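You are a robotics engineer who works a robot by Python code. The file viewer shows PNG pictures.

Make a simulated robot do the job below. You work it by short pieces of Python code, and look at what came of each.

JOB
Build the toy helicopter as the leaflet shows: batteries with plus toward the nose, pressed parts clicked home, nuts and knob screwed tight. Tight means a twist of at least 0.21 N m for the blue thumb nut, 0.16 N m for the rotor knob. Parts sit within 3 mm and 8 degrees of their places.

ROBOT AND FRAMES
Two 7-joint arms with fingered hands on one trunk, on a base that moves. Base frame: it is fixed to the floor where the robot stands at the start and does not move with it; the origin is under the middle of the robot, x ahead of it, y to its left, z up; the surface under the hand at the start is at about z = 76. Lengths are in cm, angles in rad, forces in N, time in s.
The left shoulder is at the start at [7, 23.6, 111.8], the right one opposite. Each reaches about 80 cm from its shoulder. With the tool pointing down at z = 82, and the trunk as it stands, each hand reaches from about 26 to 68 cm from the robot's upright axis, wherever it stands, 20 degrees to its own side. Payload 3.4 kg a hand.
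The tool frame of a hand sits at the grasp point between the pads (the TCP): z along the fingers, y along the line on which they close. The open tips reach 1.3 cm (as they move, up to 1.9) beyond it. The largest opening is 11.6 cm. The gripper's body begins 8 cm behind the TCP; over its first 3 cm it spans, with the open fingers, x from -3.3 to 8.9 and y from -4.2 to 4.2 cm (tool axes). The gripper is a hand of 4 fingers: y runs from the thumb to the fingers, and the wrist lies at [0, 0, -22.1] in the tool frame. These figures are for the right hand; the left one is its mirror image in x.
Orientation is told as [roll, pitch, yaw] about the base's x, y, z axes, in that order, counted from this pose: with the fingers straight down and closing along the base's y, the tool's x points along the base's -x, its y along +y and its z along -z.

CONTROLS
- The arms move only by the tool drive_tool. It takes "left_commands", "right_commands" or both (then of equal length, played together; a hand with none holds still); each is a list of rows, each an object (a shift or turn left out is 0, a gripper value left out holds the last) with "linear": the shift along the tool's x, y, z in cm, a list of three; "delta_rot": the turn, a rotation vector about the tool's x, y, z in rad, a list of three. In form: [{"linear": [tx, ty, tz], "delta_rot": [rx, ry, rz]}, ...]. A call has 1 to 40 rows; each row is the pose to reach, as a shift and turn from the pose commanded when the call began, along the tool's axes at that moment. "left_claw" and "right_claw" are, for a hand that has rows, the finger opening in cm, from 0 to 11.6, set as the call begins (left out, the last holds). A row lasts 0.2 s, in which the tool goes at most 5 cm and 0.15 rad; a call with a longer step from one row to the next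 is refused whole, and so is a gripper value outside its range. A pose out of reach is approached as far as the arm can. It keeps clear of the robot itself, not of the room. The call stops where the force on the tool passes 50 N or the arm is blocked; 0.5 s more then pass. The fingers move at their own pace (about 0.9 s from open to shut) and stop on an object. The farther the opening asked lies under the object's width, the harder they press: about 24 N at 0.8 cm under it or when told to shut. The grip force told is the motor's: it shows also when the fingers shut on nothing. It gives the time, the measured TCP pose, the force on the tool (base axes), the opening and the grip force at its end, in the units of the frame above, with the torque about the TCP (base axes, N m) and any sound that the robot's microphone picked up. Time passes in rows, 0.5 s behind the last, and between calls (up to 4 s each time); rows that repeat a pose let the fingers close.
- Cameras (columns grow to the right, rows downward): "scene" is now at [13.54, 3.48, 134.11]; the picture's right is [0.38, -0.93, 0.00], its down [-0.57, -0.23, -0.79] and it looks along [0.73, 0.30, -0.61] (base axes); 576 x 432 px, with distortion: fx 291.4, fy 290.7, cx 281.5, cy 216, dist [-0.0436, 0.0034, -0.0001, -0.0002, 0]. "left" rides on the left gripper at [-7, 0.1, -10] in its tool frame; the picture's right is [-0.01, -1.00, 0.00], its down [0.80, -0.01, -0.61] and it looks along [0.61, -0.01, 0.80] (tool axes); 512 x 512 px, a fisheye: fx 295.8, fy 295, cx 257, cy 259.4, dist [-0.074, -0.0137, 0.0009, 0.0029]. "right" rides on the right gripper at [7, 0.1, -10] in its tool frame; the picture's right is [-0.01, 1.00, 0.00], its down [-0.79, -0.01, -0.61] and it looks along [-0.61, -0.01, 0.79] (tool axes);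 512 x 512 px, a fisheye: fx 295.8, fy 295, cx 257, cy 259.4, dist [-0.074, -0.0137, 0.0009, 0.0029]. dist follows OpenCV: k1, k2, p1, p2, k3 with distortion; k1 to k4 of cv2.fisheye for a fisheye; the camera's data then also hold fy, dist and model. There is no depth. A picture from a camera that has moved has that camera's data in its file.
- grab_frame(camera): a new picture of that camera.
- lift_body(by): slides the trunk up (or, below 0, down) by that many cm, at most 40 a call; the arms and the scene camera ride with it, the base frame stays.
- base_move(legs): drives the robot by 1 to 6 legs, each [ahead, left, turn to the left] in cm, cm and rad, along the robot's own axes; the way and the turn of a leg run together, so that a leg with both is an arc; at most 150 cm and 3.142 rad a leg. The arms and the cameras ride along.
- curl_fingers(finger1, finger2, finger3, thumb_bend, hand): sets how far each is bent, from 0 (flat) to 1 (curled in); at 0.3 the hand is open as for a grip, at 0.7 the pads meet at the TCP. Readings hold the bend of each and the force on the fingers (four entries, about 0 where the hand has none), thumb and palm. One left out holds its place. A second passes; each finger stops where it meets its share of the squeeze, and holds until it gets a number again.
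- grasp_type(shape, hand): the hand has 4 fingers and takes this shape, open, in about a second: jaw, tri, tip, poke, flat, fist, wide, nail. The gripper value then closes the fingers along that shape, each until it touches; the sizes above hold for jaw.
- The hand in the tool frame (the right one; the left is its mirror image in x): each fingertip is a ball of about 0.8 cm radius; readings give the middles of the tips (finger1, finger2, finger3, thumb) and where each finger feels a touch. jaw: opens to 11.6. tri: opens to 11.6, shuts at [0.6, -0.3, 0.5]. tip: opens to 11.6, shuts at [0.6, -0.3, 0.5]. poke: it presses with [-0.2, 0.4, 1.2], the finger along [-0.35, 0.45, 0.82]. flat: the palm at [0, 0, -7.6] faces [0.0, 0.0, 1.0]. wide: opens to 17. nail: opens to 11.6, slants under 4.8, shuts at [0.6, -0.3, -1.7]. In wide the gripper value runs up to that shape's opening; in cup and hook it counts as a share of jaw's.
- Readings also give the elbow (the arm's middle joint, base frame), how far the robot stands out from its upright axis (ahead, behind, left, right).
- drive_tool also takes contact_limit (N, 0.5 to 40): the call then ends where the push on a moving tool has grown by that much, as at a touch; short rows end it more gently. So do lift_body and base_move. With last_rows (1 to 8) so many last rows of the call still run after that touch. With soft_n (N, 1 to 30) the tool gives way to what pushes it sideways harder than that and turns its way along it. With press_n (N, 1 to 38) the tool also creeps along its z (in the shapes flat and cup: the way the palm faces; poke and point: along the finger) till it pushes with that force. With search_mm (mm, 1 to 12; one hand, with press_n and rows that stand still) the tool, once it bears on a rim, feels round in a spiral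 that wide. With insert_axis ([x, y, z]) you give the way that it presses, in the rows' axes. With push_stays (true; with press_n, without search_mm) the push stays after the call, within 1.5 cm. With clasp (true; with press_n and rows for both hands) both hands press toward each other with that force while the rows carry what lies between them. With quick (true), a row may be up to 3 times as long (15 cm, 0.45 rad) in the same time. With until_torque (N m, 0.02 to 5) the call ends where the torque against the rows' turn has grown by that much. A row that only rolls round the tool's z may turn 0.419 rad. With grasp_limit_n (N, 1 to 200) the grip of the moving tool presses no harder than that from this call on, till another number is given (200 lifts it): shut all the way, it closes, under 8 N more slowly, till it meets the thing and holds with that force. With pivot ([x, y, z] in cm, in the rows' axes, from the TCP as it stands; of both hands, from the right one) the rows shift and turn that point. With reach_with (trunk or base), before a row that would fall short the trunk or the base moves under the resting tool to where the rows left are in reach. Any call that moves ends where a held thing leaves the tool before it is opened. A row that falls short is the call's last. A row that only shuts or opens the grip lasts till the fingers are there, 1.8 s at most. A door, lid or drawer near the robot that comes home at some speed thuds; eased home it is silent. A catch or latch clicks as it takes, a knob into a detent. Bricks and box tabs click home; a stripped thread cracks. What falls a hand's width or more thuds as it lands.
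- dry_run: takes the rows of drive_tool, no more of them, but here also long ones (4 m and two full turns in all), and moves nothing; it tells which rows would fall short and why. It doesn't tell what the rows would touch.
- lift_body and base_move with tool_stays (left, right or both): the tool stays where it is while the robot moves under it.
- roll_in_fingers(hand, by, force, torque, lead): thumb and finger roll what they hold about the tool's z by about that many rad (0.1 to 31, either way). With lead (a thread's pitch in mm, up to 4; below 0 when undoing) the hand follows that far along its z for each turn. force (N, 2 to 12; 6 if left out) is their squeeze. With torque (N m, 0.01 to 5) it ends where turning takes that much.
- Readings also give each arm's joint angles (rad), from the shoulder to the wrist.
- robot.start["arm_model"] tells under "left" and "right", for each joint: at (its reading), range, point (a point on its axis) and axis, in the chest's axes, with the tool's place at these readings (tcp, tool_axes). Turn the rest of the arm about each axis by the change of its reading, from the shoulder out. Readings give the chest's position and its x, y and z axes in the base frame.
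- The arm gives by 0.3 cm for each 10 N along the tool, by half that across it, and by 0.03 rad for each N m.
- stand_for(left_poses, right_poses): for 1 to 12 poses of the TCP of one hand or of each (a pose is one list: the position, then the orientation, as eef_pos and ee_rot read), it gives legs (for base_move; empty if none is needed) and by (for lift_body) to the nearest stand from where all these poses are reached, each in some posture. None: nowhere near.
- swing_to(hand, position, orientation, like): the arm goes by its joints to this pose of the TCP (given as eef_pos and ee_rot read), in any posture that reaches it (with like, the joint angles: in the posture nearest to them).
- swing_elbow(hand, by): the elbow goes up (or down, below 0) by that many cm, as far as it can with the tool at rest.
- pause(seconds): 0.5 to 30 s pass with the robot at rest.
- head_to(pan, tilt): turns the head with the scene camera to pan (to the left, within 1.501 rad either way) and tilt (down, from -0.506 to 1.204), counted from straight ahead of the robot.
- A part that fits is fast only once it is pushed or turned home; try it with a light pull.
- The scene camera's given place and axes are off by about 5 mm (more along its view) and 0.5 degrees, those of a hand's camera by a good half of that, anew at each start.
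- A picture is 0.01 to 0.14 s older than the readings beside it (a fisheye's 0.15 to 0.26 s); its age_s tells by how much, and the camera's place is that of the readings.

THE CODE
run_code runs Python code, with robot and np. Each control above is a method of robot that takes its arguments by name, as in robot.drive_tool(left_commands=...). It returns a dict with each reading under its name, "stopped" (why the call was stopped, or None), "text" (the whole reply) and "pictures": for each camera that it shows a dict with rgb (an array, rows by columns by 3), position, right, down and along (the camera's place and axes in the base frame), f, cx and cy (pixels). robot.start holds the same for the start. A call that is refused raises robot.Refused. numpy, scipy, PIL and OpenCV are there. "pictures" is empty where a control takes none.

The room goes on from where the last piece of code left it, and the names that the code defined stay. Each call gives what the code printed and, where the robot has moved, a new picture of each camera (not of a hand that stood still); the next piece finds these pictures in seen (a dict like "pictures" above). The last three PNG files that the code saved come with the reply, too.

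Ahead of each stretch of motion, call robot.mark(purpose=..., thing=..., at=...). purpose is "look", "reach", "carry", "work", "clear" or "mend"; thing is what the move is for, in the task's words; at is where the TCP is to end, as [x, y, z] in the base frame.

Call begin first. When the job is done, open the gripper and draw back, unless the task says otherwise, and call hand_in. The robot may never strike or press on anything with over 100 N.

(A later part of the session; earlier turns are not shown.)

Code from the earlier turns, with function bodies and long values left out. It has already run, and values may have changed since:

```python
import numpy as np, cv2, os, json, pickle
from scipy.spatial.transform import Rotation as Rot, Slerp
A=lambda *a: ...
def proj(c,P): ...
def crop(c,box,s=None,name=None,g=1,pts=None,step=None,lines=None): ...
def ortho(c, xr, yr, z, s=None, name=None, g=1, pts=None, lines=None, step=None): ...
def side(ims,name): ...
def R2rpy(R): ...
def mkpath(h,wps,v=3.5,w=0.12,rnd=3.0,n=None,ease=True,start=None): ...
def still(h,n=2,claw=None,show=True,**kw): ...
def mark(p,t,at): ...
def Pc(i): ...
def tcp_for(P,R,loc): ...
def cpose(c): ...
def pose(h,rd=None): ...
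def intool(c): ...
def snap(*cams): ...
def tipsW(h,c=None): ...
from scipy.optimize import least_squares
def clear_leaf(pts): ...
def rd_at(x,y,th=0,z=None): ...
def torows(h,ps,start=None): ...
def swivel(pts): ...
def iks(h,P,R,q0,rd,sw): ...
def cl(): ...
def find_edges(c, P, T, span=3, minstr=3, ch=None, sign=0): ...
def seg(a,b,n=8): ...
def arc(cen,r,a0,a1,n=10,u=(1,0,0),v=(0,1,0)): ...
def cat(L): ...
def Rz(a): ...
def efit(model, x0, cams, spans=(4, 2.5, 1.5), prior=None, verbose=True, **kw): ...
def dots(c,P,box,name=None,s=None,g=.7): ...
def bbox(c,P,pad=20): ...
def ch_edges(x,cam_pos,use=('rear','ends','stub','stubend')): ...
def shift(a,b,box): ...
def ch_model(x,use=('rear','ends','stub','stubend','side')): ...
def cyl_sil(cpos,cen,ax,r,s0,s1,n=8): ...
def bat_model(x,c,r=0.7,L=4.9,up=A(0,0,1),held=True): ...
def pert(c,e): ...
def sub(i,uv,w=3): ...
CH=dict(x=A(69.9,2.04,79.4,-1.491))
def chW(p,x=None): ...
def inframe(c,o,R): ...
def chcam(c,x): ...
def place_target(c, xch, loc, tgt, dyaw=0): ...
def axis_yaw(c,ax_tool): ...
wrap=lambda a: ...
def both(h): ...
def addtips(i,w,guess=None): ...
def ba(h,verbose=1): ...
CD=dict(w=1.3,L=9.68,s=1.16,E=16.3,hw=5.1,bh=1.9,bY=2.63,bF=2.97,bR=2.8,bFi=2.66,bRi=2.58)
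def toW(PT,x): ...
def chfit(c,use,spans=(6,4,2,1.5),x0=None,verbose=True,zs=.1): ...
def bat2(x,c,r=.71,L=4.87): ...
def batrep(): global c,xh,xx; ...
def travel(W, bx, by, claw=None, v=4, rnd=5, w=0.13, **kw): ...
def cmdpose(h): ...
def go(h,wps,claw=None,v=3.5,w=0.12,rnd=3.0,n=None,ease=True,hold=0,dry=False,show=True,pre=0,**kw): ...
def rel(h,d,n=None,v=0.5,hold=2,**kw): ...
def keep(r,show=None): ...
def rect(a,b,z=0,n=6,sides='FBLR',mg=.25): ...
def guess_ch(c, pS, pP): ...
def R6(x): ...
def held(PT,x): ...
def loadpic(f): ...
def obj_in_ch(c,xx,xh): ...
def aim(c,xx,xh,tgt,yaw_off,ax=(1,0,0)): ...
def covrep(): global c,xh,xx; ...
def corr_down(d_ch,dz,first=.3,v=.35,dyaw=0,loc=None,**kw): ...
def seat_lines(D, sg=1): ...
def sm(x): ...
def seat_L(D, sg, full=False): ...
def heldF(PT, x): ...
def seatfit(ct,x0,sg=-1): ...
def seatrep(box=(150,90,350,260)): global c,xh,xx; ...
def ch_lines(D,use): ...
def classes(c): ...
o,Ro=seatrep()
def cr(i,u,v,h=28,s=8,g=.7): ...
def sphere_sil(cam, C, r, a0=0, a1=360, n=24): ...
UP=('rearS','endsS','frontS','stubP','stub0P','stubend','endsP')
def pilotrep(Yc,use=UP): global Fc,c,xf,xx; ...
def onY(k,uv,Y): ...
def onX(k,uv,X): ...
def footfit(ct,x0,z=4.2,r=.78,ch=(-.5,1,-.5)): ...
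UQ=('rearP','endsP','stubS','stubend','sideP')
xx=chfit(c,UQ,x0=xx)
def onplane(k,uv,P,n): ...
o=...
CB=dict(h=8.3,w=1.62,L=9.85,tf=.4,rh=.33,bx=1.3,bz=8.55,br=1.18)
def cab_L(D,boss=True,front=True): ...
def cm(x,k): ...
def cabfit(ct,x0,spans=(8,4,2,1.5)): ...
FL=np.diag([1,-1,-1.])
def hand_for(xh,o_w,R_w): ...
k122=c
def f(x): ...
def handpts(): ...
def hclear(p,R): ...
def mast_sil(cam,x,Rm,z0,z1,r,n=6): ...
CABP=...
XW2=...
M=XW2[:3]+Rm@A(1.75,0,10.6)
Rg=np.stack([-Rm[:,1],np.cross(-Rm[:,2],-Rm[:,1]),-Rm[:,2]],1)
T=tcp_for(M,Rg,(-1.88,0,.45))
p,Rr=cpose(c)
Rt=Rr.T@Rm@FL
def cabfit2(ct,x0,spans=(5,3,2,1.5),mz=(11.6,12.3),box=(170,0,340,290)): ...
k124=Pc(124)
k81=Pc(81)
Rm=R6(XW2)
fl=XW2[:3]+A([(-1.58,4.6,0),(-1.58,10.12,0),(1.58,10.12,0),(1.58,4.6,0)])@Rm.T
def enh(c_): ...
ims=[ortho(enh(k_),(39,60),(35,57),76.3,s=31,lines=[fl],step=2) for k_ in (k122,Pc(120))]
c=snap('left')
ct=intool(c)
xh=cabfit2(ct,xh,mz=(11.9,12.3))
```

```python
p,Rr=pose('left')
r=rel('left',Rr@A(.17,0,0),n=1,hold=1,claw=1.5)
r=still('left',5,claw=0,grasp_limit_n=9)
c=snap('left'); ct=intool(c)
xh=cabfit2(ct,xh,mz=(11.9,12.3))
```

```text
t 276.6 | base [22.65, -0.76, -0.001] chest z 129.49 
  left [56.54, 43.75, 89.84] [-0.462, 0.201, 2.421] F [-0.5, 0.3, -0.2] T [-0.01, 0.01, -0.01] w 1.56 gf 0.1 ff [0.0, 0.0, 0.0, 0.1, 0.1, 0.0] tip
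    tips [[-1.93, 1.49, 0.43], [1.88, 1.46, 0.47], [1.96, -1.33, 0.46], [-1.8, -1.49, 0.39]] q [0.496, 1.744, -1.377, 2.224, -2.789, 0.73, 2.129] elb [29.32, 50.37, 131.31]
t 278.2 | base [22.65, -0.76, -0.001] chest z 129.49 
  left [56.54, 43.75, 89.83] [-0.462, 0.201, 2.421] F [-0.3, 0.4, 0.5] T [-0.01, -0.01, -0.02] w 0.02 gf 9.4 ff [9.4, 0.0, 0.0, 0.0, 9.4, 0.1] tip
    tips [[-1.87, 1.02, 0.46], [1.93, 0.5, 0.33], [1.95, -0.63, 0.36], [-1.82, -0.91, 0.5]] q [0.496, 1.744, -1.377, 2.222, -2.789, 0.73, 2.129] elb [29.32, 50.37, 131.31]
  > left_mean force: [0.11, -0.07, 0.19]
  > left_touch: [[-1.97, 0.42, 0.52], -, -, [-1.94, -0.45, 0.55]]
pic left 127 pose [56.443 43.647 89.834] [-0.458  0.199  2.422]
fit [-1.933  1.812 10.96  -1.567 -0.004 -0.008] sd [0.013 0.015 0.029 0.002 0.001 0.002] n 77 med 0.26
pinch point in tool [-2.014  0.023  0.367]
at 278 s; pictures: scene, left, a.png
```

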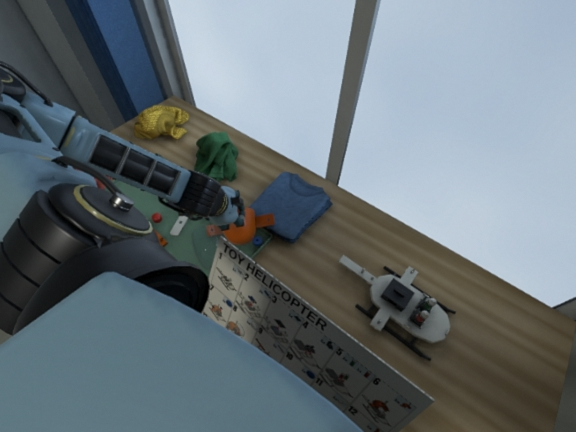

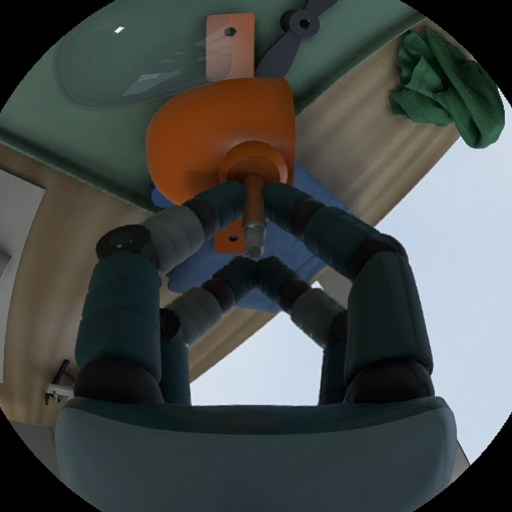

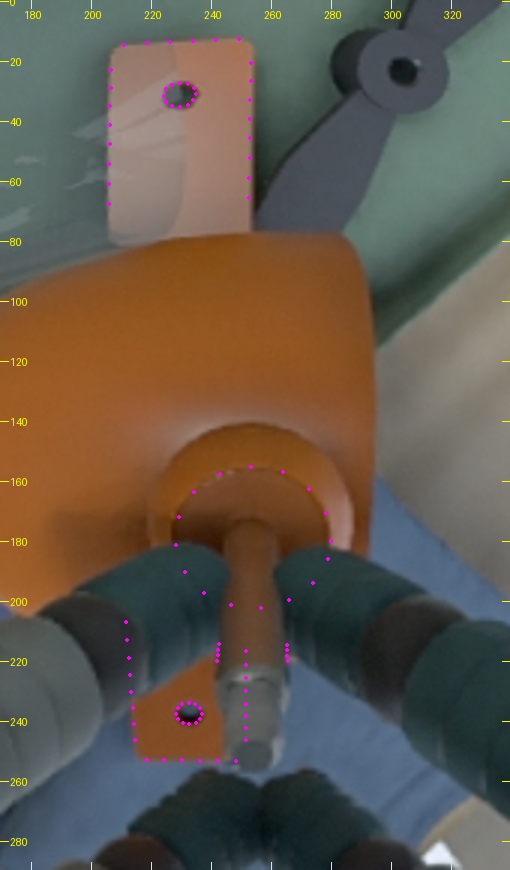

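```python
p,Rr=cpose(c); o0=p+Rr@xh[:3]; Rc0=Rr@R6(xh)@FL
R1=Rz(.8); rv=Rot.from_matrix(R1@Rc0.T).as_rotvec()
def part(f): return Rot.from_rotvec(rv*f).as_matrix()@Rc0
W=[hand_for(xh,o0+A(.5,.5,1.5),part(.08)),hand_for(xh,o0+A(2,1.2,5),part(.5)),hand_for(xh,o0+A(5,0,8.5),part(1))]
print([hclear(*q) for q in mkpath('left',W,v=2,rnd=1.5)])
mark('mend','cabin',W[-1][0])
r=go('left',W,v=2,w=.09,rnd=1.2,hold=2,grasp_limit_n=7)
c=snap('left'); ct=intool(c)
xh=cabfit2(ct,xh,mz=(11.9,12.3),spans=(8,5,3,2,1.5))
```

```text
[np.float64(4.8), np.float64(6.9), np.float64(9.4), np.float64(11.6), np.float64(13.1), np.float64(14.5), np.float64(16.0), np.float64(17.0), np.float64(17.5)]
t 280.6 | base [22.65, -0.76, -0.001] chest z 129.5 
  left [66.38, 45.81, 98.59] [-0.007, -0.008, 2.38] F [-0.3, 0.8, -1.1] T [-0.01, -0.06, -0.02] w 0.01 gf 6.7 ff [7.1, 0.0, 0.1, 0.0, 7.1, 0.0] tip
    tips [[-1.87, 1.02, 0.46], [1.93, 0.5, 0.33], [1.95, -0.66, 0.42], [-1.82, -0.91, 0.5]] q [0.74, 1.37, -0.887, 1.639, -1.742, 1.447, 1.033] elb [36.32, 49.24, 125.35]
  > left_mean force: [0.18, 0.39, -0.72]
  > left_touch: [[-1.99, 0.45, 0.48], -, -, [-1.92, -0.29, 0.5]]
pic left 128 pose [66.336 45.852 98.578] [-0.008 -0.007  2.382]
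fit [-2.063  1.616 10.255 -1.576  0.007 -0.03 ] sd [0.02  0.019 0.048 0.002 0.002 0.002] n 45 med 0.28
pinch point in tool [-2.391 -0.053 -0.353]
at 281 s; pictures: scene, left, a.png
```

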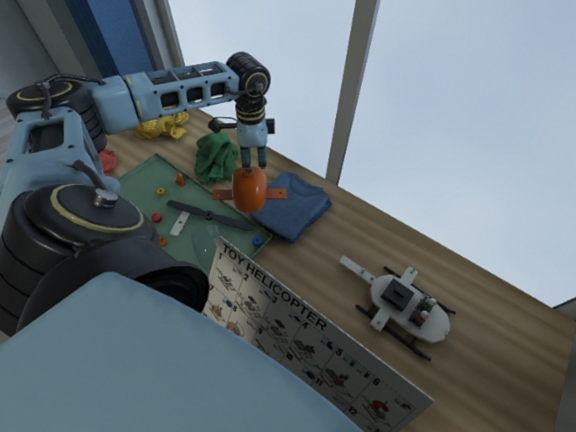

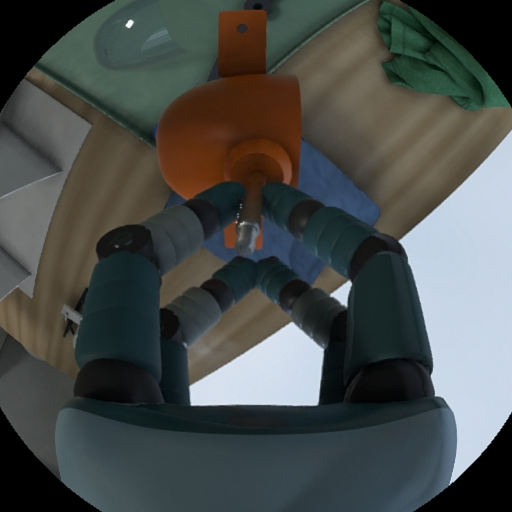

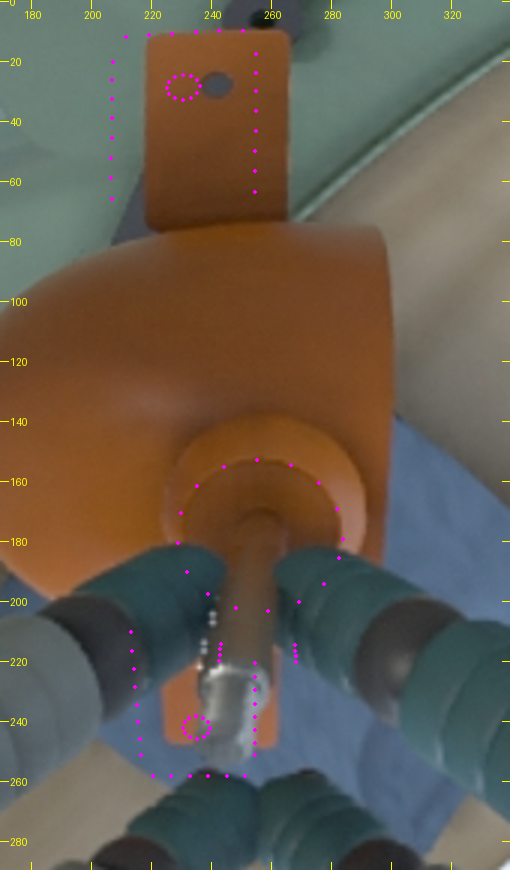

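```python
def swing(x,dp,dr=0,dx=0):
    P=x[:3]+R6(x)@FL@A(1.75,0,10.6); y=x.copy(); y[4]+=dp; y[5]+=dr; y[:3]=P+A(dx,0,0)-R6(y)@FL@A(1.75,0,10.6); return y
x_prev=A(-1.933,1.812,10.96,-1.567,-0.004,-0.008)
for dp in(-.08,.08): print(dp,proj(ct,heldF((A([(0,8.5,.4),(1.75,0,13.85)]),np.zeros((2,3))),swing(x_prev,dp))[0]).round(1).tolist())
def hole_init(ct,x,uv_hole,uv_tip):
    s_=least_squares(lambda a:np.concatenate([(proj(ct,heldF((A([(0,8.5,.4),(1.75,0,13.85)]),np.zeros((2,3))),swing(x,*a))[0])-A([uv_hole,uv_tip])).ravel()]),[0,0,0]); print(s_.x,s_.fun.round(1)); return swing(x,*s_.x)
xh=cabfit2(ct,hole_init(ct,x_prev,(241.5,27.5),(245,247)),mz=(11.9,12.3),spans=(4,3,2,1.5))
```

```text
-0.08 [[217.1, 31.5], [262.5, 245.7]]
0.08 [[241.8, 30.9], [245.0, 245.6]]
[ 0.08   0.024 -0.025] [ 0. -0.  0.  0.]
fit [-2.214  0.961 11.096 -1.568  0.08   0.009] sd [0.012 0.017 0.034 0.002 0.002 0.002] n 78 med 0.36
pinch point in tool [-2.11   0.059  0.391]
at 281 s; pictures: a.png
```

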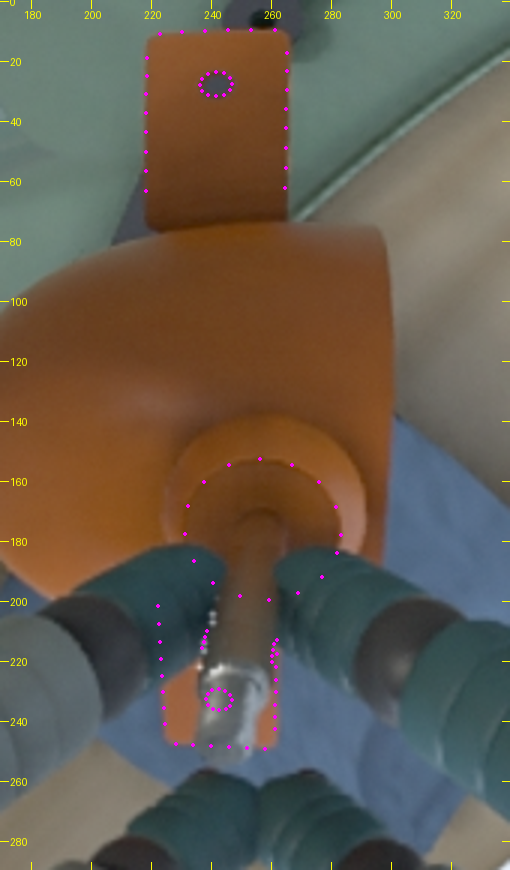

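```python
k128=c
r=keep(robot.pause(seconds=1.0),'left')
c=snap('left'); ct=intool(c)
xh2=cabfit2(ct,xh,mz=(11.9,12.3),spans=(4,3,2,1.5))
def trk(a,b,box):
    x0,y0,x1,y1=box; A_=cv2.cvtColor(a['rgb'],cv2.COLOR_RGB2GRAY).astype(np.float32); B_=cv2.cvtColor(b['rgb'],cv2.COLOR_RGB2GRAY).astype(np.float32)
    wm=np.eye(2,3,dtype=np.float32); wm[:,2]=(x0,y0)
    cc_,wm=cv2.findTransformECC(A_[y0:y1,x0:x1],B_,wm,cv2.MOTION_TRANSLATION,(3,100,1e-5),None,3); return (wm[:,2]-(x0,y0)).round(2),round(cc_,3)
print('boss',trk(k128,c,(228,135,290,178)),'tip',trk(k128,c,(236,218,260,252)),'hole',trk(k128,c,(230,18,254,38)))
```

```text
t 281.6 | base [22.65, -0.76, -0.001] chest z 129.5 
  left [66.39, 45.83, 98.58] [-0.007, -0.01, 2.38] F [-0.4, 0.3, -0.6] T [0.0, -0.04, 0.0] w 0.01 gf 7.2 ff [7.0, 0.0, 0.0, 0.0, 7.1, 0.0] tip
    tips [[-1.87, 1.02, 0.46], [1.93, 0.5, 0.33], [1.95, -0.66, 0.42], [-1.82, -0.91, 0.5]] q [0.74, 1.37, -0.887, 1.639, -1.742, 1.447, 1.035] elb [36.32, 49.24, 125.35]
  > left_mean force: [-0.11, -0.08, -0.79]
  > left_touch: [[-1.98, 0.44, 0.49], -, -, [-1.87, -0.3, 0.44]]
pic left 129 pose [66.354 45.877 98.565] [-0.009 -0.007  2.383]
fit [-2.176  0.929 10.96  -1.569  0.083  0.001] sd [0.013 0.013 0.041 0.002 0.001 0.002] n 75 med 0.32
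pinch point in tool [-2.159  0.068  0.251]
boss (array([-0.01,  0.11]), 0.998) tip (array([-0.02, -0.31]), 0.98) hole (array([0.29, 0.36]), 0.991)
at 282 s; pictures: scene, a.png
```

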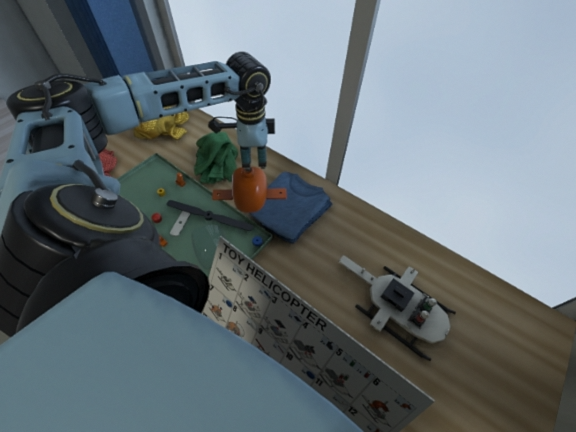

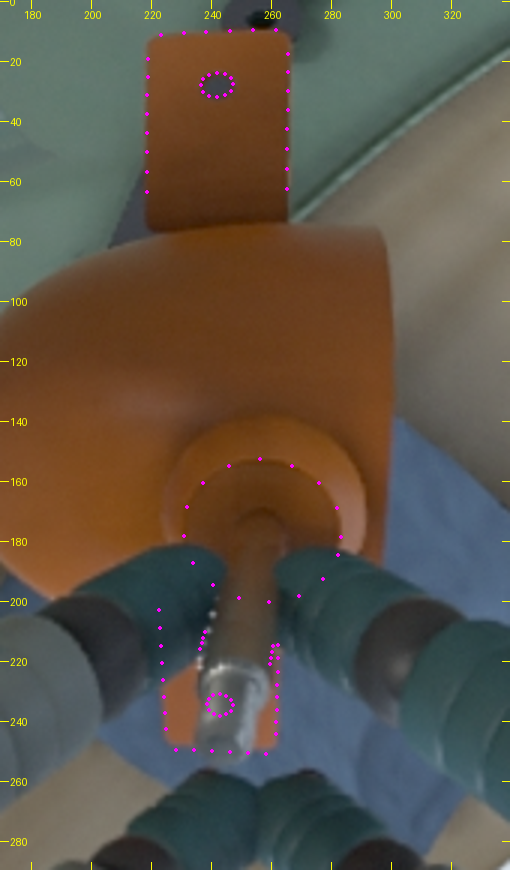

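```python
xh=(xh+xh2)/2
Rc=Rz(CH['x'][3])
W=[hand_for(xh,A(70,26,88.5),Rz(-.3)),hand_for(xh,chW((0,0,8.5)),Rc),hand_for(xh,chW((0,0,3.8)),Rc)]
T,Rn=W[-1]; print(T,R2rpy(Rn)); mark('carry','cabin',T-A(0,0,3.8))
r=go('left',W,v=3,rnd=3,w=.1,dry=True)
if 'every row' in r['text']:
    r=go('left',W,v=3,rnd=3,w=.1,hold=2); print(cl())
    c=snap('left'); ct=intool(c); xh=cabfit2(ct,xh,mz=(11.9,12.3),spans=(5,3,2,1.5)); crop(c,(0,0,512,512),s=2,name='b.png',g=.6)
```

```text
[69.258  0.355 94.256] [0.082 0.005 0.05 ]
dry 27 every row is in reach
t 288.3 | base [22.65, -0.76, -0.001] chest z 129.54 
  left [69.06, 0.42, 94.25] [0.08, 0.01, 0.047] F [-0.6, -0.9, -0.6] T [-0.02, 0.04, 0.03] w 0.01 gf 7.2 ff [7.0, 0.0, 0.0, 0.0, 7.1, 0.1] tip
    tips [[-1.87, 1.02, 0.46], [1.93, 0.5, 0.33], [1.95, -0.66, 0.42], [-1.72, -0.8, 0.52]] q [1.112, 0.194, -1.395, 1.396, -2.051, 1.646, -0.363] elb [54.56, 25.46, 117.82]
  > left_mean force: [-0.03, -0.06, -0.85]
  > left_touch: [[-2.05, 0.38, 0.52], -, -, [-2.01, -0.27, 0.5]]
16.9
pic left 130 pose [69.197  0.333 94.24 ] [0.08  0.008 0.047]
fit [-2.248  0.824 11.168 -1.61   0.093  0.012] sd [0.016 0.019 0.037 0.003 0.002 0.002] n 55 med 0.35
pinch point in tool [-2.146  0.064  0.452]
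at 288 s; pictures: scene, left, a.png, b.png
```

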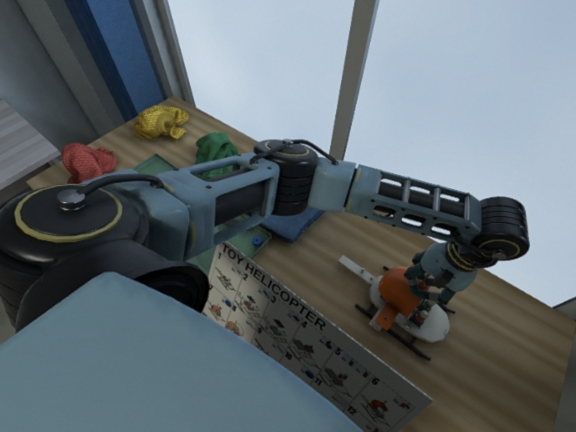

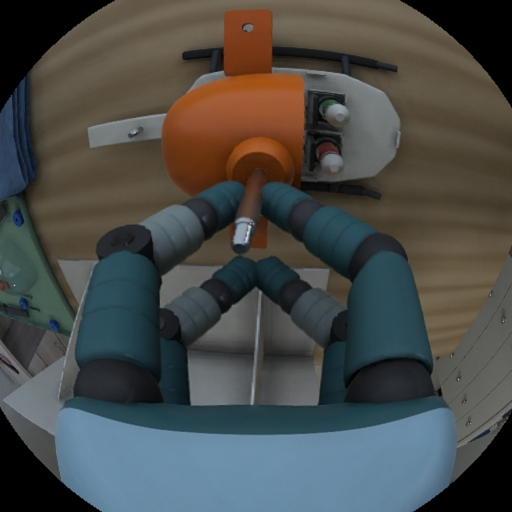

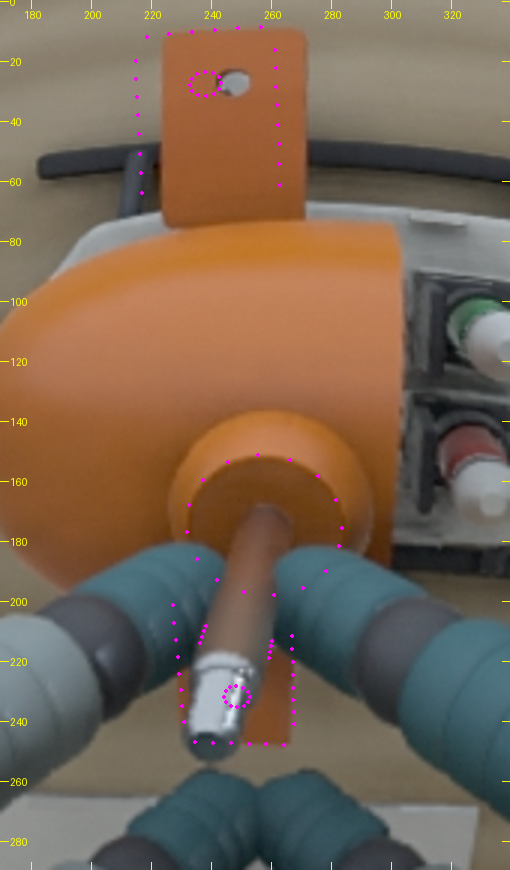

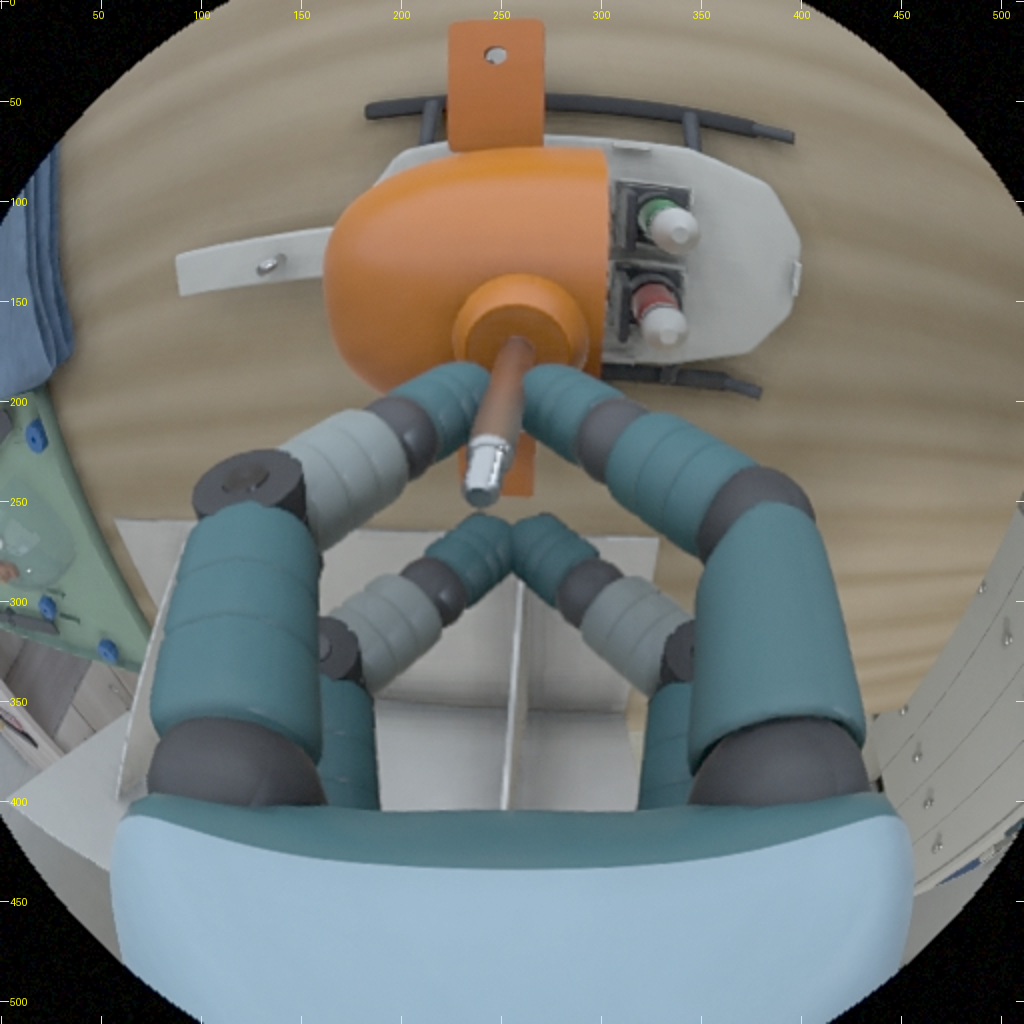

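```python
k130=c
xh=cabfit2(ct,hole_init(ct,xh2,(247.5,27),(240,246.5)),mz=(11.9,12.3),spans=(4,3,2,1.5))
k96=Pc(96); x96=chfit(k96,UP,x0=A(71.129,2.388,79.548,-1.523)); k111=Pc(111); x111=chfit(k111,UQ,x0=A(71.498,2.551,79.533,-1.523))
x130=efit(lambda x,k:toW(ch_lines(CD,('stubS','stubend','sideP')),x),CH['x'],[c],spans=(6,4,2),prior=[1,1,.05,.01])
ims=[ortho(chcam(k_,x_),(-17.5,15),(-10.5,10.5),0,s=21,g=.7,step=2) for k_,x_ in((k96,x96),(k111,x111),(c,x130))]
side(ims,'b.png')
```

```text
[0.032 0.009 0.049] [-0.8  0.1 -1.2  0. ]
fit [-2.294  0.476 11.472 -1.567  0.123  0.025] sd [0.014 0.014 0.038 0.002 0.002 0.002] n 67 med 0.26
pinch point in tool [-2.03   0.038  0.741]
fit [71.129  2.388 79.551 -1.523] sd [0.015 0.019 0.038 0.002] n 48 med 0.17
fit [71.497  2.552 79.53  -1.523] sd [0.014 0.026 0.038 0.002] n 36 med 0.13
fit [71.407  2.418 79.531 -1.522] sd [0.018 0.05  0.05  0.002] n 22 med 0.06
at 288 s; pictures: a.png, b.png
```

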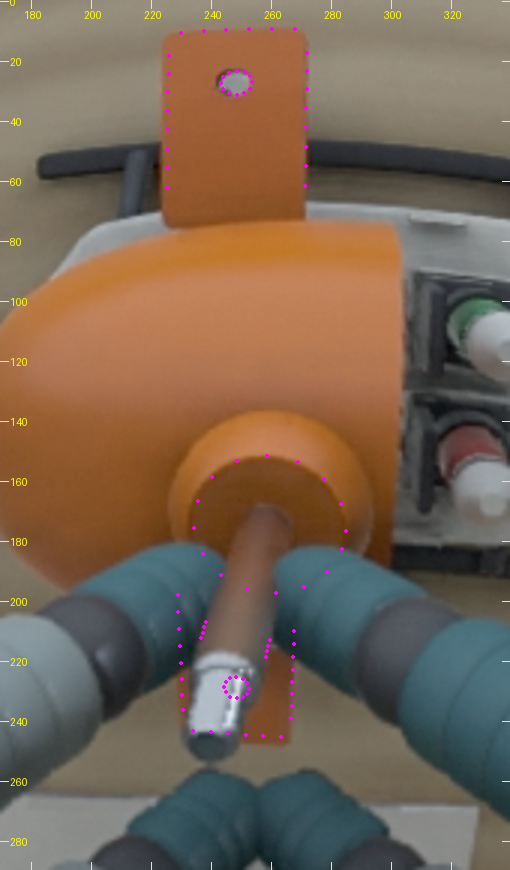

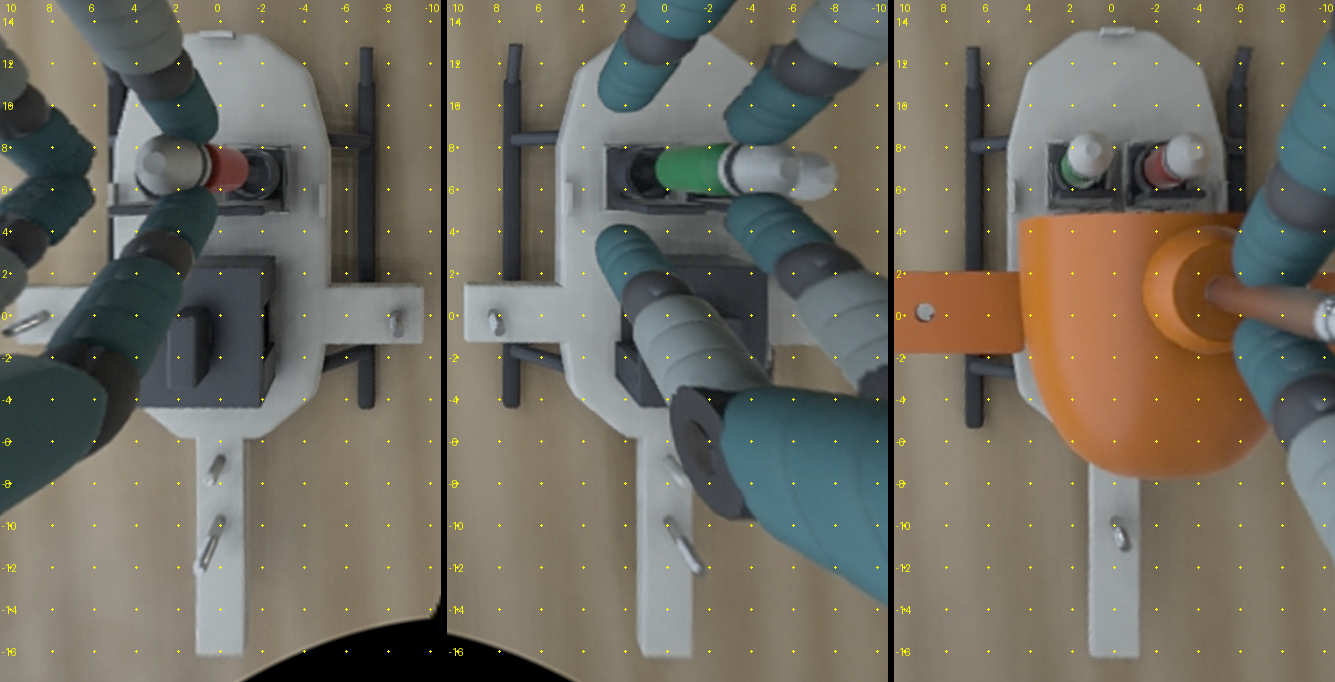

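```python
w_,L_,tf=CB['w'],CB['L'],CB['tf']
CABV=cat([seg((-w_,5.9,tf),(-w_,9.6,tf),8),seg((w_,5.9,tf),(w_,9.6,tf),8),seg((-1.2,L_,tf),(1.2,L_,tf),8),arc((0,CB['h'],tf),CB['rh'],0,330,12),
          seg((w_,-7.5,tf),(w_,-9.7,tf),8),seg((0.3,-L_,tf),(1.3,-L_,tf),6),arc((1.75,0,8.55),1.18,0,180,12)])
def cabfit3(ct,x0,spans=(4,3,2,1.5),box=(170,0,340,290)):
    def mdl(x,k): return cat([heldF(CABV,x),mast_sil(ct,x,R6(x)@FL,11.9,12.3,.4,3)])
    x=efit(mdl,x0,[ct],spans=spans,prior=[.5,.5,.5,.05,.05,.05])
    dots(ct,mdl(x,0)[0],box,'a.png',g=.7); print('pinch point in tool',x[:3]+R6(x)@FL@A(1.75,0,10.6)); return x
xh=cabfit3(ct,swing(xh2,.04,0,0))
ims=[ortho(chcam(k_,x_),(7,14.5),(-6,6),0,s=56,g=.7,step=1) for k_,x_ in((k96,x96),(c,x130))]
side(ims,'b.png')
```

```text
fit [-2.263  0.487 11.204 -1.566  0.122  0.013] sd [0.013 0.012 0.031 0.001 0.001 0.002] n 62 med 0.21
pinch point in tool [-2.12   0.038  0.471]
at 288 s; pictures: a.png, b.png
```

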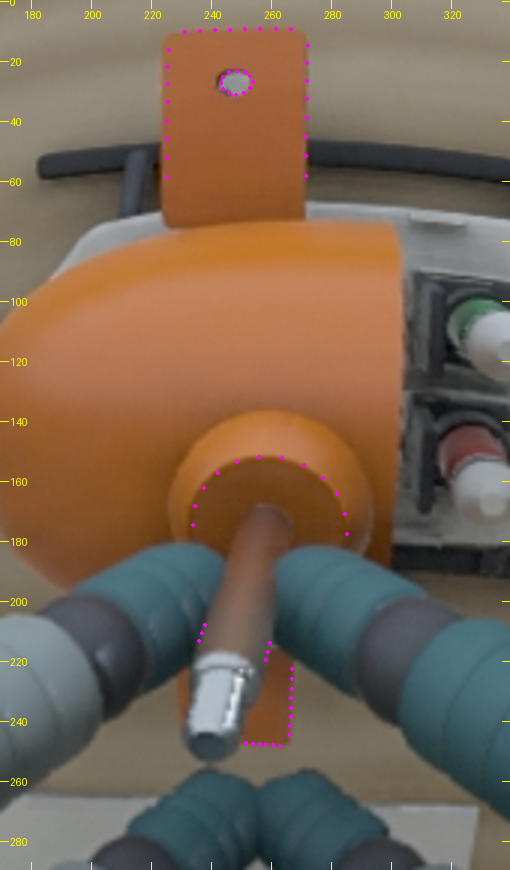

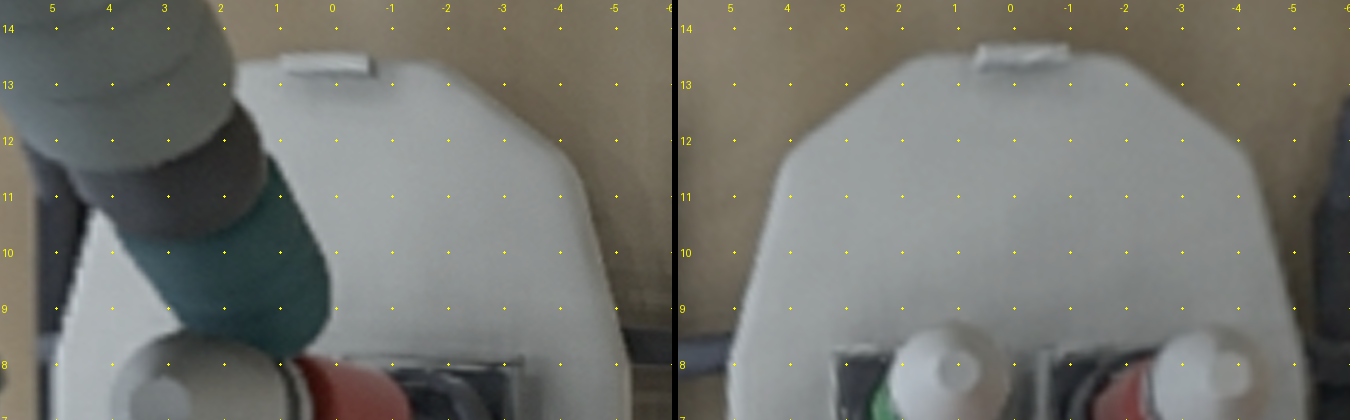

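```python
w_=1.63
CABV=cat([seg((-w_,5.9,tf),(-w_,9.6,tf),8),seg((w_,5.9,tf),(w_,9.6,tf),8),seg((-1.2,L_,tf),(1.2,L_,tf),8),arc((0,CB['h'],tf),CB['rh'],0,330,12),
          seg((w_,-7.5,tf),(w_,-9.7,tf),8),seg((0.3,-L_,tf),(1.3,-L_,tf),6),arc((1.75,0,8.55),1.18,0,180,12)])
def inset(a,b,n=6,m=.15): a,b=A(a),A(b); return seg(a+(b-a)*m,b+(a-b)*m,n)
NOSE=[inset((8.3,s*5.12,0),(11.65,s*4.15,0)) for s in(1,-1)]+[inset((11.65,s*4.15,0),(13.42,s*1.8,0)) for s in(1,-1)]
CHV=cat(NOSE+[ch_lines(CD,('stub','stubend'))])
def chfit2(c,x0,PT,spans=(4,2.5,1.5),zs=.3): return efit(lambda x,k:toW(PT,x),x0,[c],spans=spans,prior=[1,1,zs,.1])
def cabrep():
    global c,xx,xh,o,Ro
    c=snap('left'); ct=intool(c); xh=cabfit3(ct,xh); xx=chfit2(c,xx,CHV)
    o,Ro=obj_in_ch(c,xx,xh); Ro=Ro@FL
    print('origin',o,'rotvec',Rot.from_matrix(Ro).as_rotvec(),'holes',(o+A([(0,8.4,0),(0,-8.4,0)])@Ro.T).round(2).tolist())
    p,Rr=cpose(c)
    dots(c,np.vstack([toW(CHV,xx)[0],p+heldF(CABV,xh)[0]@Rr.T,chW([(0,8.3,0),(0,8.3,1.8)],xx)]),(70,0,430,270),'a.png',g=.7,s=3)
    crop(c,(215,0,285,55),name='b.png',g=.7,s=10,pts=chW([(0,8.3,0),(0,8.3,1.8)],xx))
xx=x130; cabrep()
```

```text
pic left 130 pose [69.197  0.333 94.24 ] [0.08  0.008 0.047]
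fit [-2.266  0.547 11.195 -1.567  0.117  0.013] sd [0.012 0.011 0.03  0.001 0.001 0.002] n 72 med 0.21
pinch point in tool [-2.124  0.048  0.465]
fit [71.406  2.371 79.584 -1.526] sd [0.016 0.018 0.03  0.001] n 49 med 0.17
origin [ 0.488 -0.126  3.523] rotvec [ 0.005 -0.037 -0.002] holes [[0.5, 8.27, 3.56], [0.47, -8.53, 3.48]]
at 288 s; pictures: a.png, b.png
```

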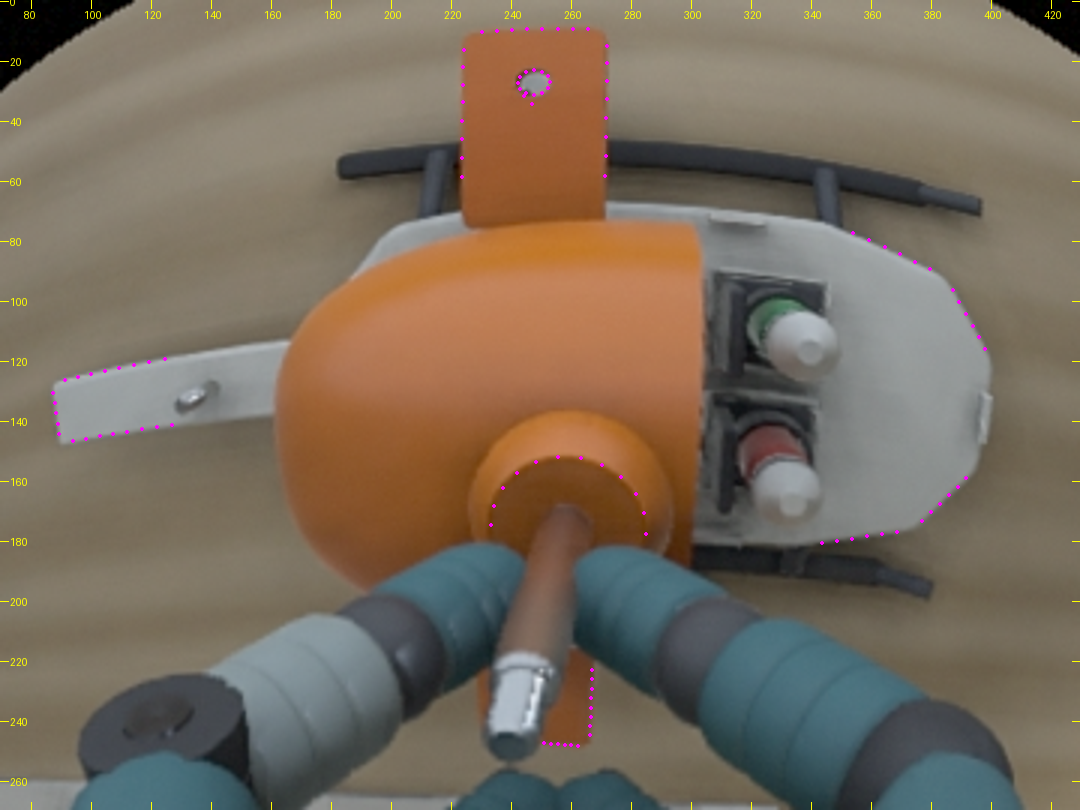

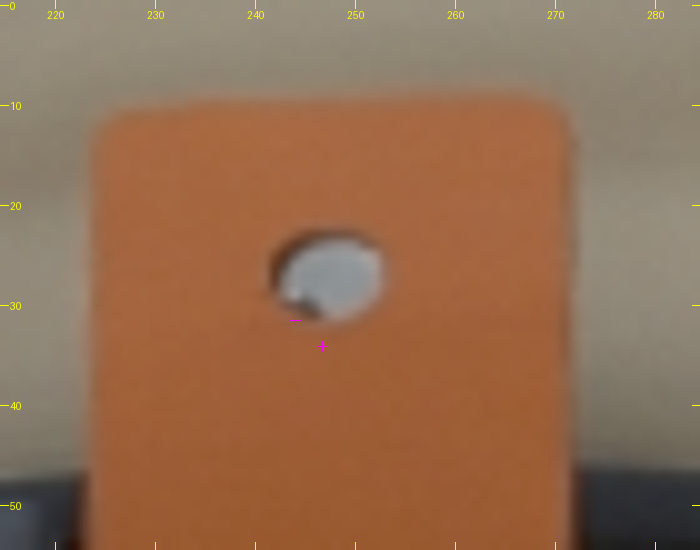

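```python
r=corr_down((-0.45,0.04),1.2,first=.4,v=.45,contact_limit=2)
cabrep()
```

```text
t 289.6 | base [22.65, -0.76, -0.001] chest z 129.54 
  left [69.22, 0.82, 93.09] [0.082, 0.01, 0.048] F [0.0, 1.2, -0.6] T [-0.05, 0.01, 0.03] w 0.01 gf 7.3 ff [7.1, 0.0, 0.0, 0.1, 7.1, 0.1] tip
    tips [[-1.87, 1.02, 0.46], [1.93, 0.5, 0.33], [1.95, -0.66, 0.42], [-1.72, -0.8, 0.52]] q [1.098, 0.199, -1.407, 1.377, -2.061, 1.618, -0.379] elb [54.41, 25.58, 117.27]
  > left_touch: [[-2.07, 0.4, 0.49], -, -, [-1.99, -0.34, 0.51]]
pic left 131 pose [69.439  0.77  92.99 ] [0.082 0.008 0.047]
fit [-2.182  0.577 11.195 -1.569  0.114  0.004] sd [0.014 0.01  0.033 0.001 0.001 0.002] n 73 med 0.23
pinch point in tool [-2.137  0.046  0.464]
fit [71.492  2.328 79.319 -1.526] sd [0.016 0.018 0.028 0.001] n 49 med 0.2
origin [-0.032 -0.03   2.544] rotvec [-0.004 -0.032 -0.   ] holes [[-0.03, 8.37, 2.51], [-0.03, -8.43, 2.58]]
at 290 s; pictures: scene, left, a.png, b.png
```

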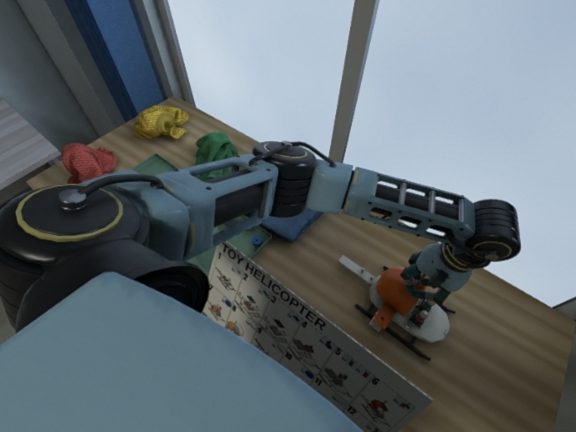

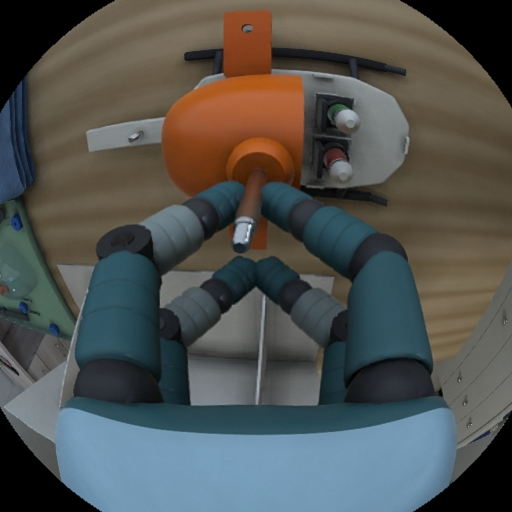

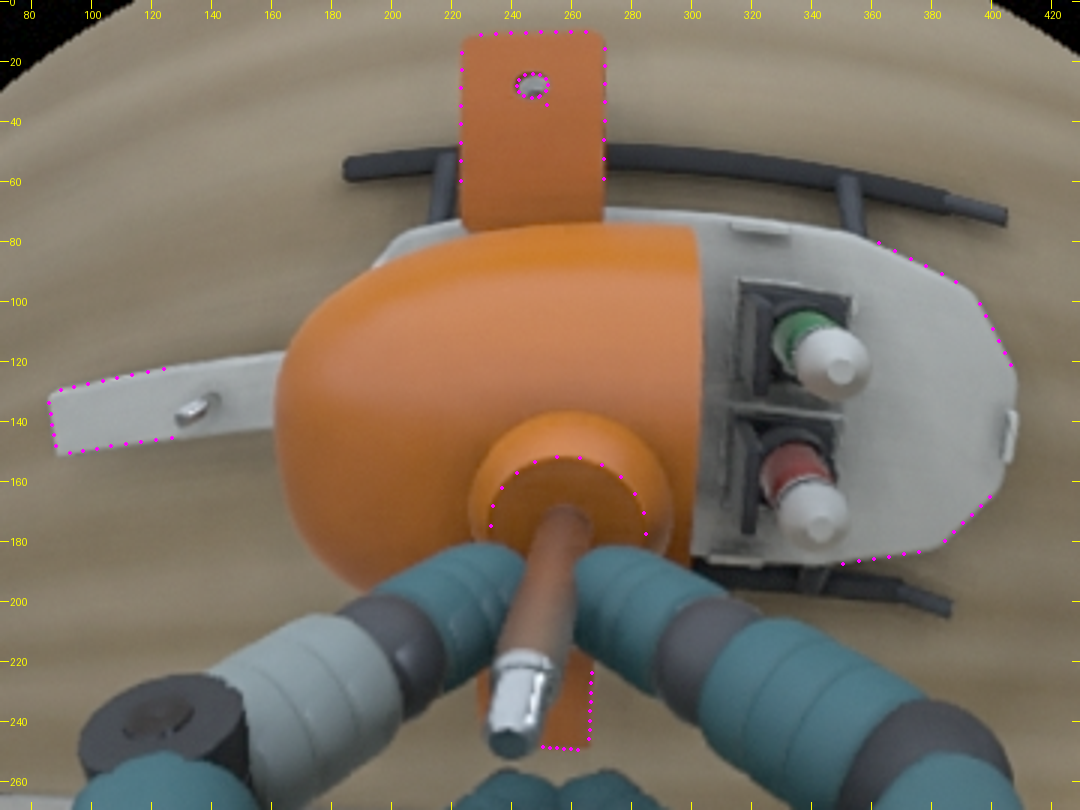

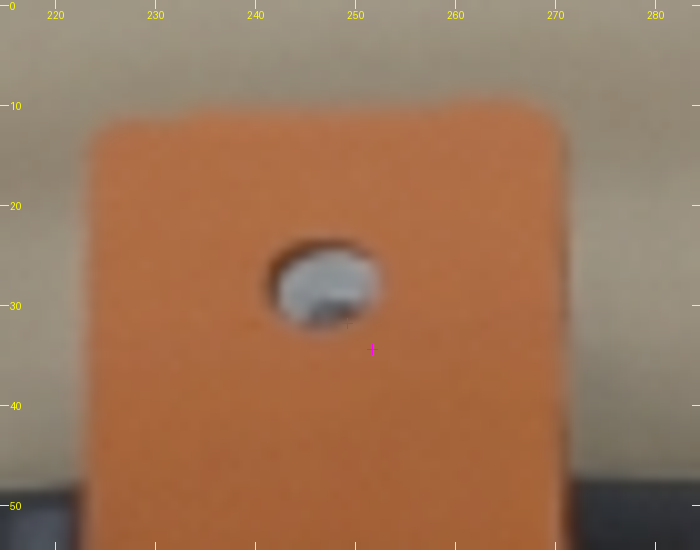

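```python
r=corr_down((0.0,-0.1),1.6,first=.2,v=.3,contact_limit=1.5)
cabrep()
```

```text
t 291.2 | base [22.65, -0.76, -0.001] chest z 129.54 
  left [69.13, 0.75, 91.6] [0.082, 0.01, 0.048] F [-0.3, 0.3, -1.0] T [-0.02, 0.04, 0.02] w 0.01 gf 7.2 ff [7.2, 0.0, 0.0, 0.0, 7.2, 0.1] tip
    tips [[-1.87, 1.02, 0.46], [1.93, 0.5, 0.33], [1.95, -0.66, 0.42], [-1.77, -0.89, 0.47]] q [1.079, 0.192, -1.424, 1.353, -2.077, 1.587, -0.386] elb [54.01, 25.79, 116.85]
  > left_touch: [[-1.99, 0.47, 0.47], -, -, [-2.06, -0.25, 0.52]]
pic left 132 pose [69.212  0.755 91.544] [0.082 0.008 0.048]
fit [-2.166  0.585 11.197 -1.566  0.112  0.003] sd [0.012 0.011 0.028 0.001 0.001 0.002] n 69 med 0.17
pinch point in tool [-2.135  0.034  0.468]
fit [71.358  2.33  79.404 -1.524] sd [0.014 0.017 0.025 0.001] n 49 med 0.15
origin [-0.033 -0.147  1.011] rotvec [-0.006 -0.03  -0.003] holes [[-0.01, 8.25, 0.96], [-0.06, -8.55, 1.06]]
at 291 s; pictures: scene, left, a.png, b.png
```

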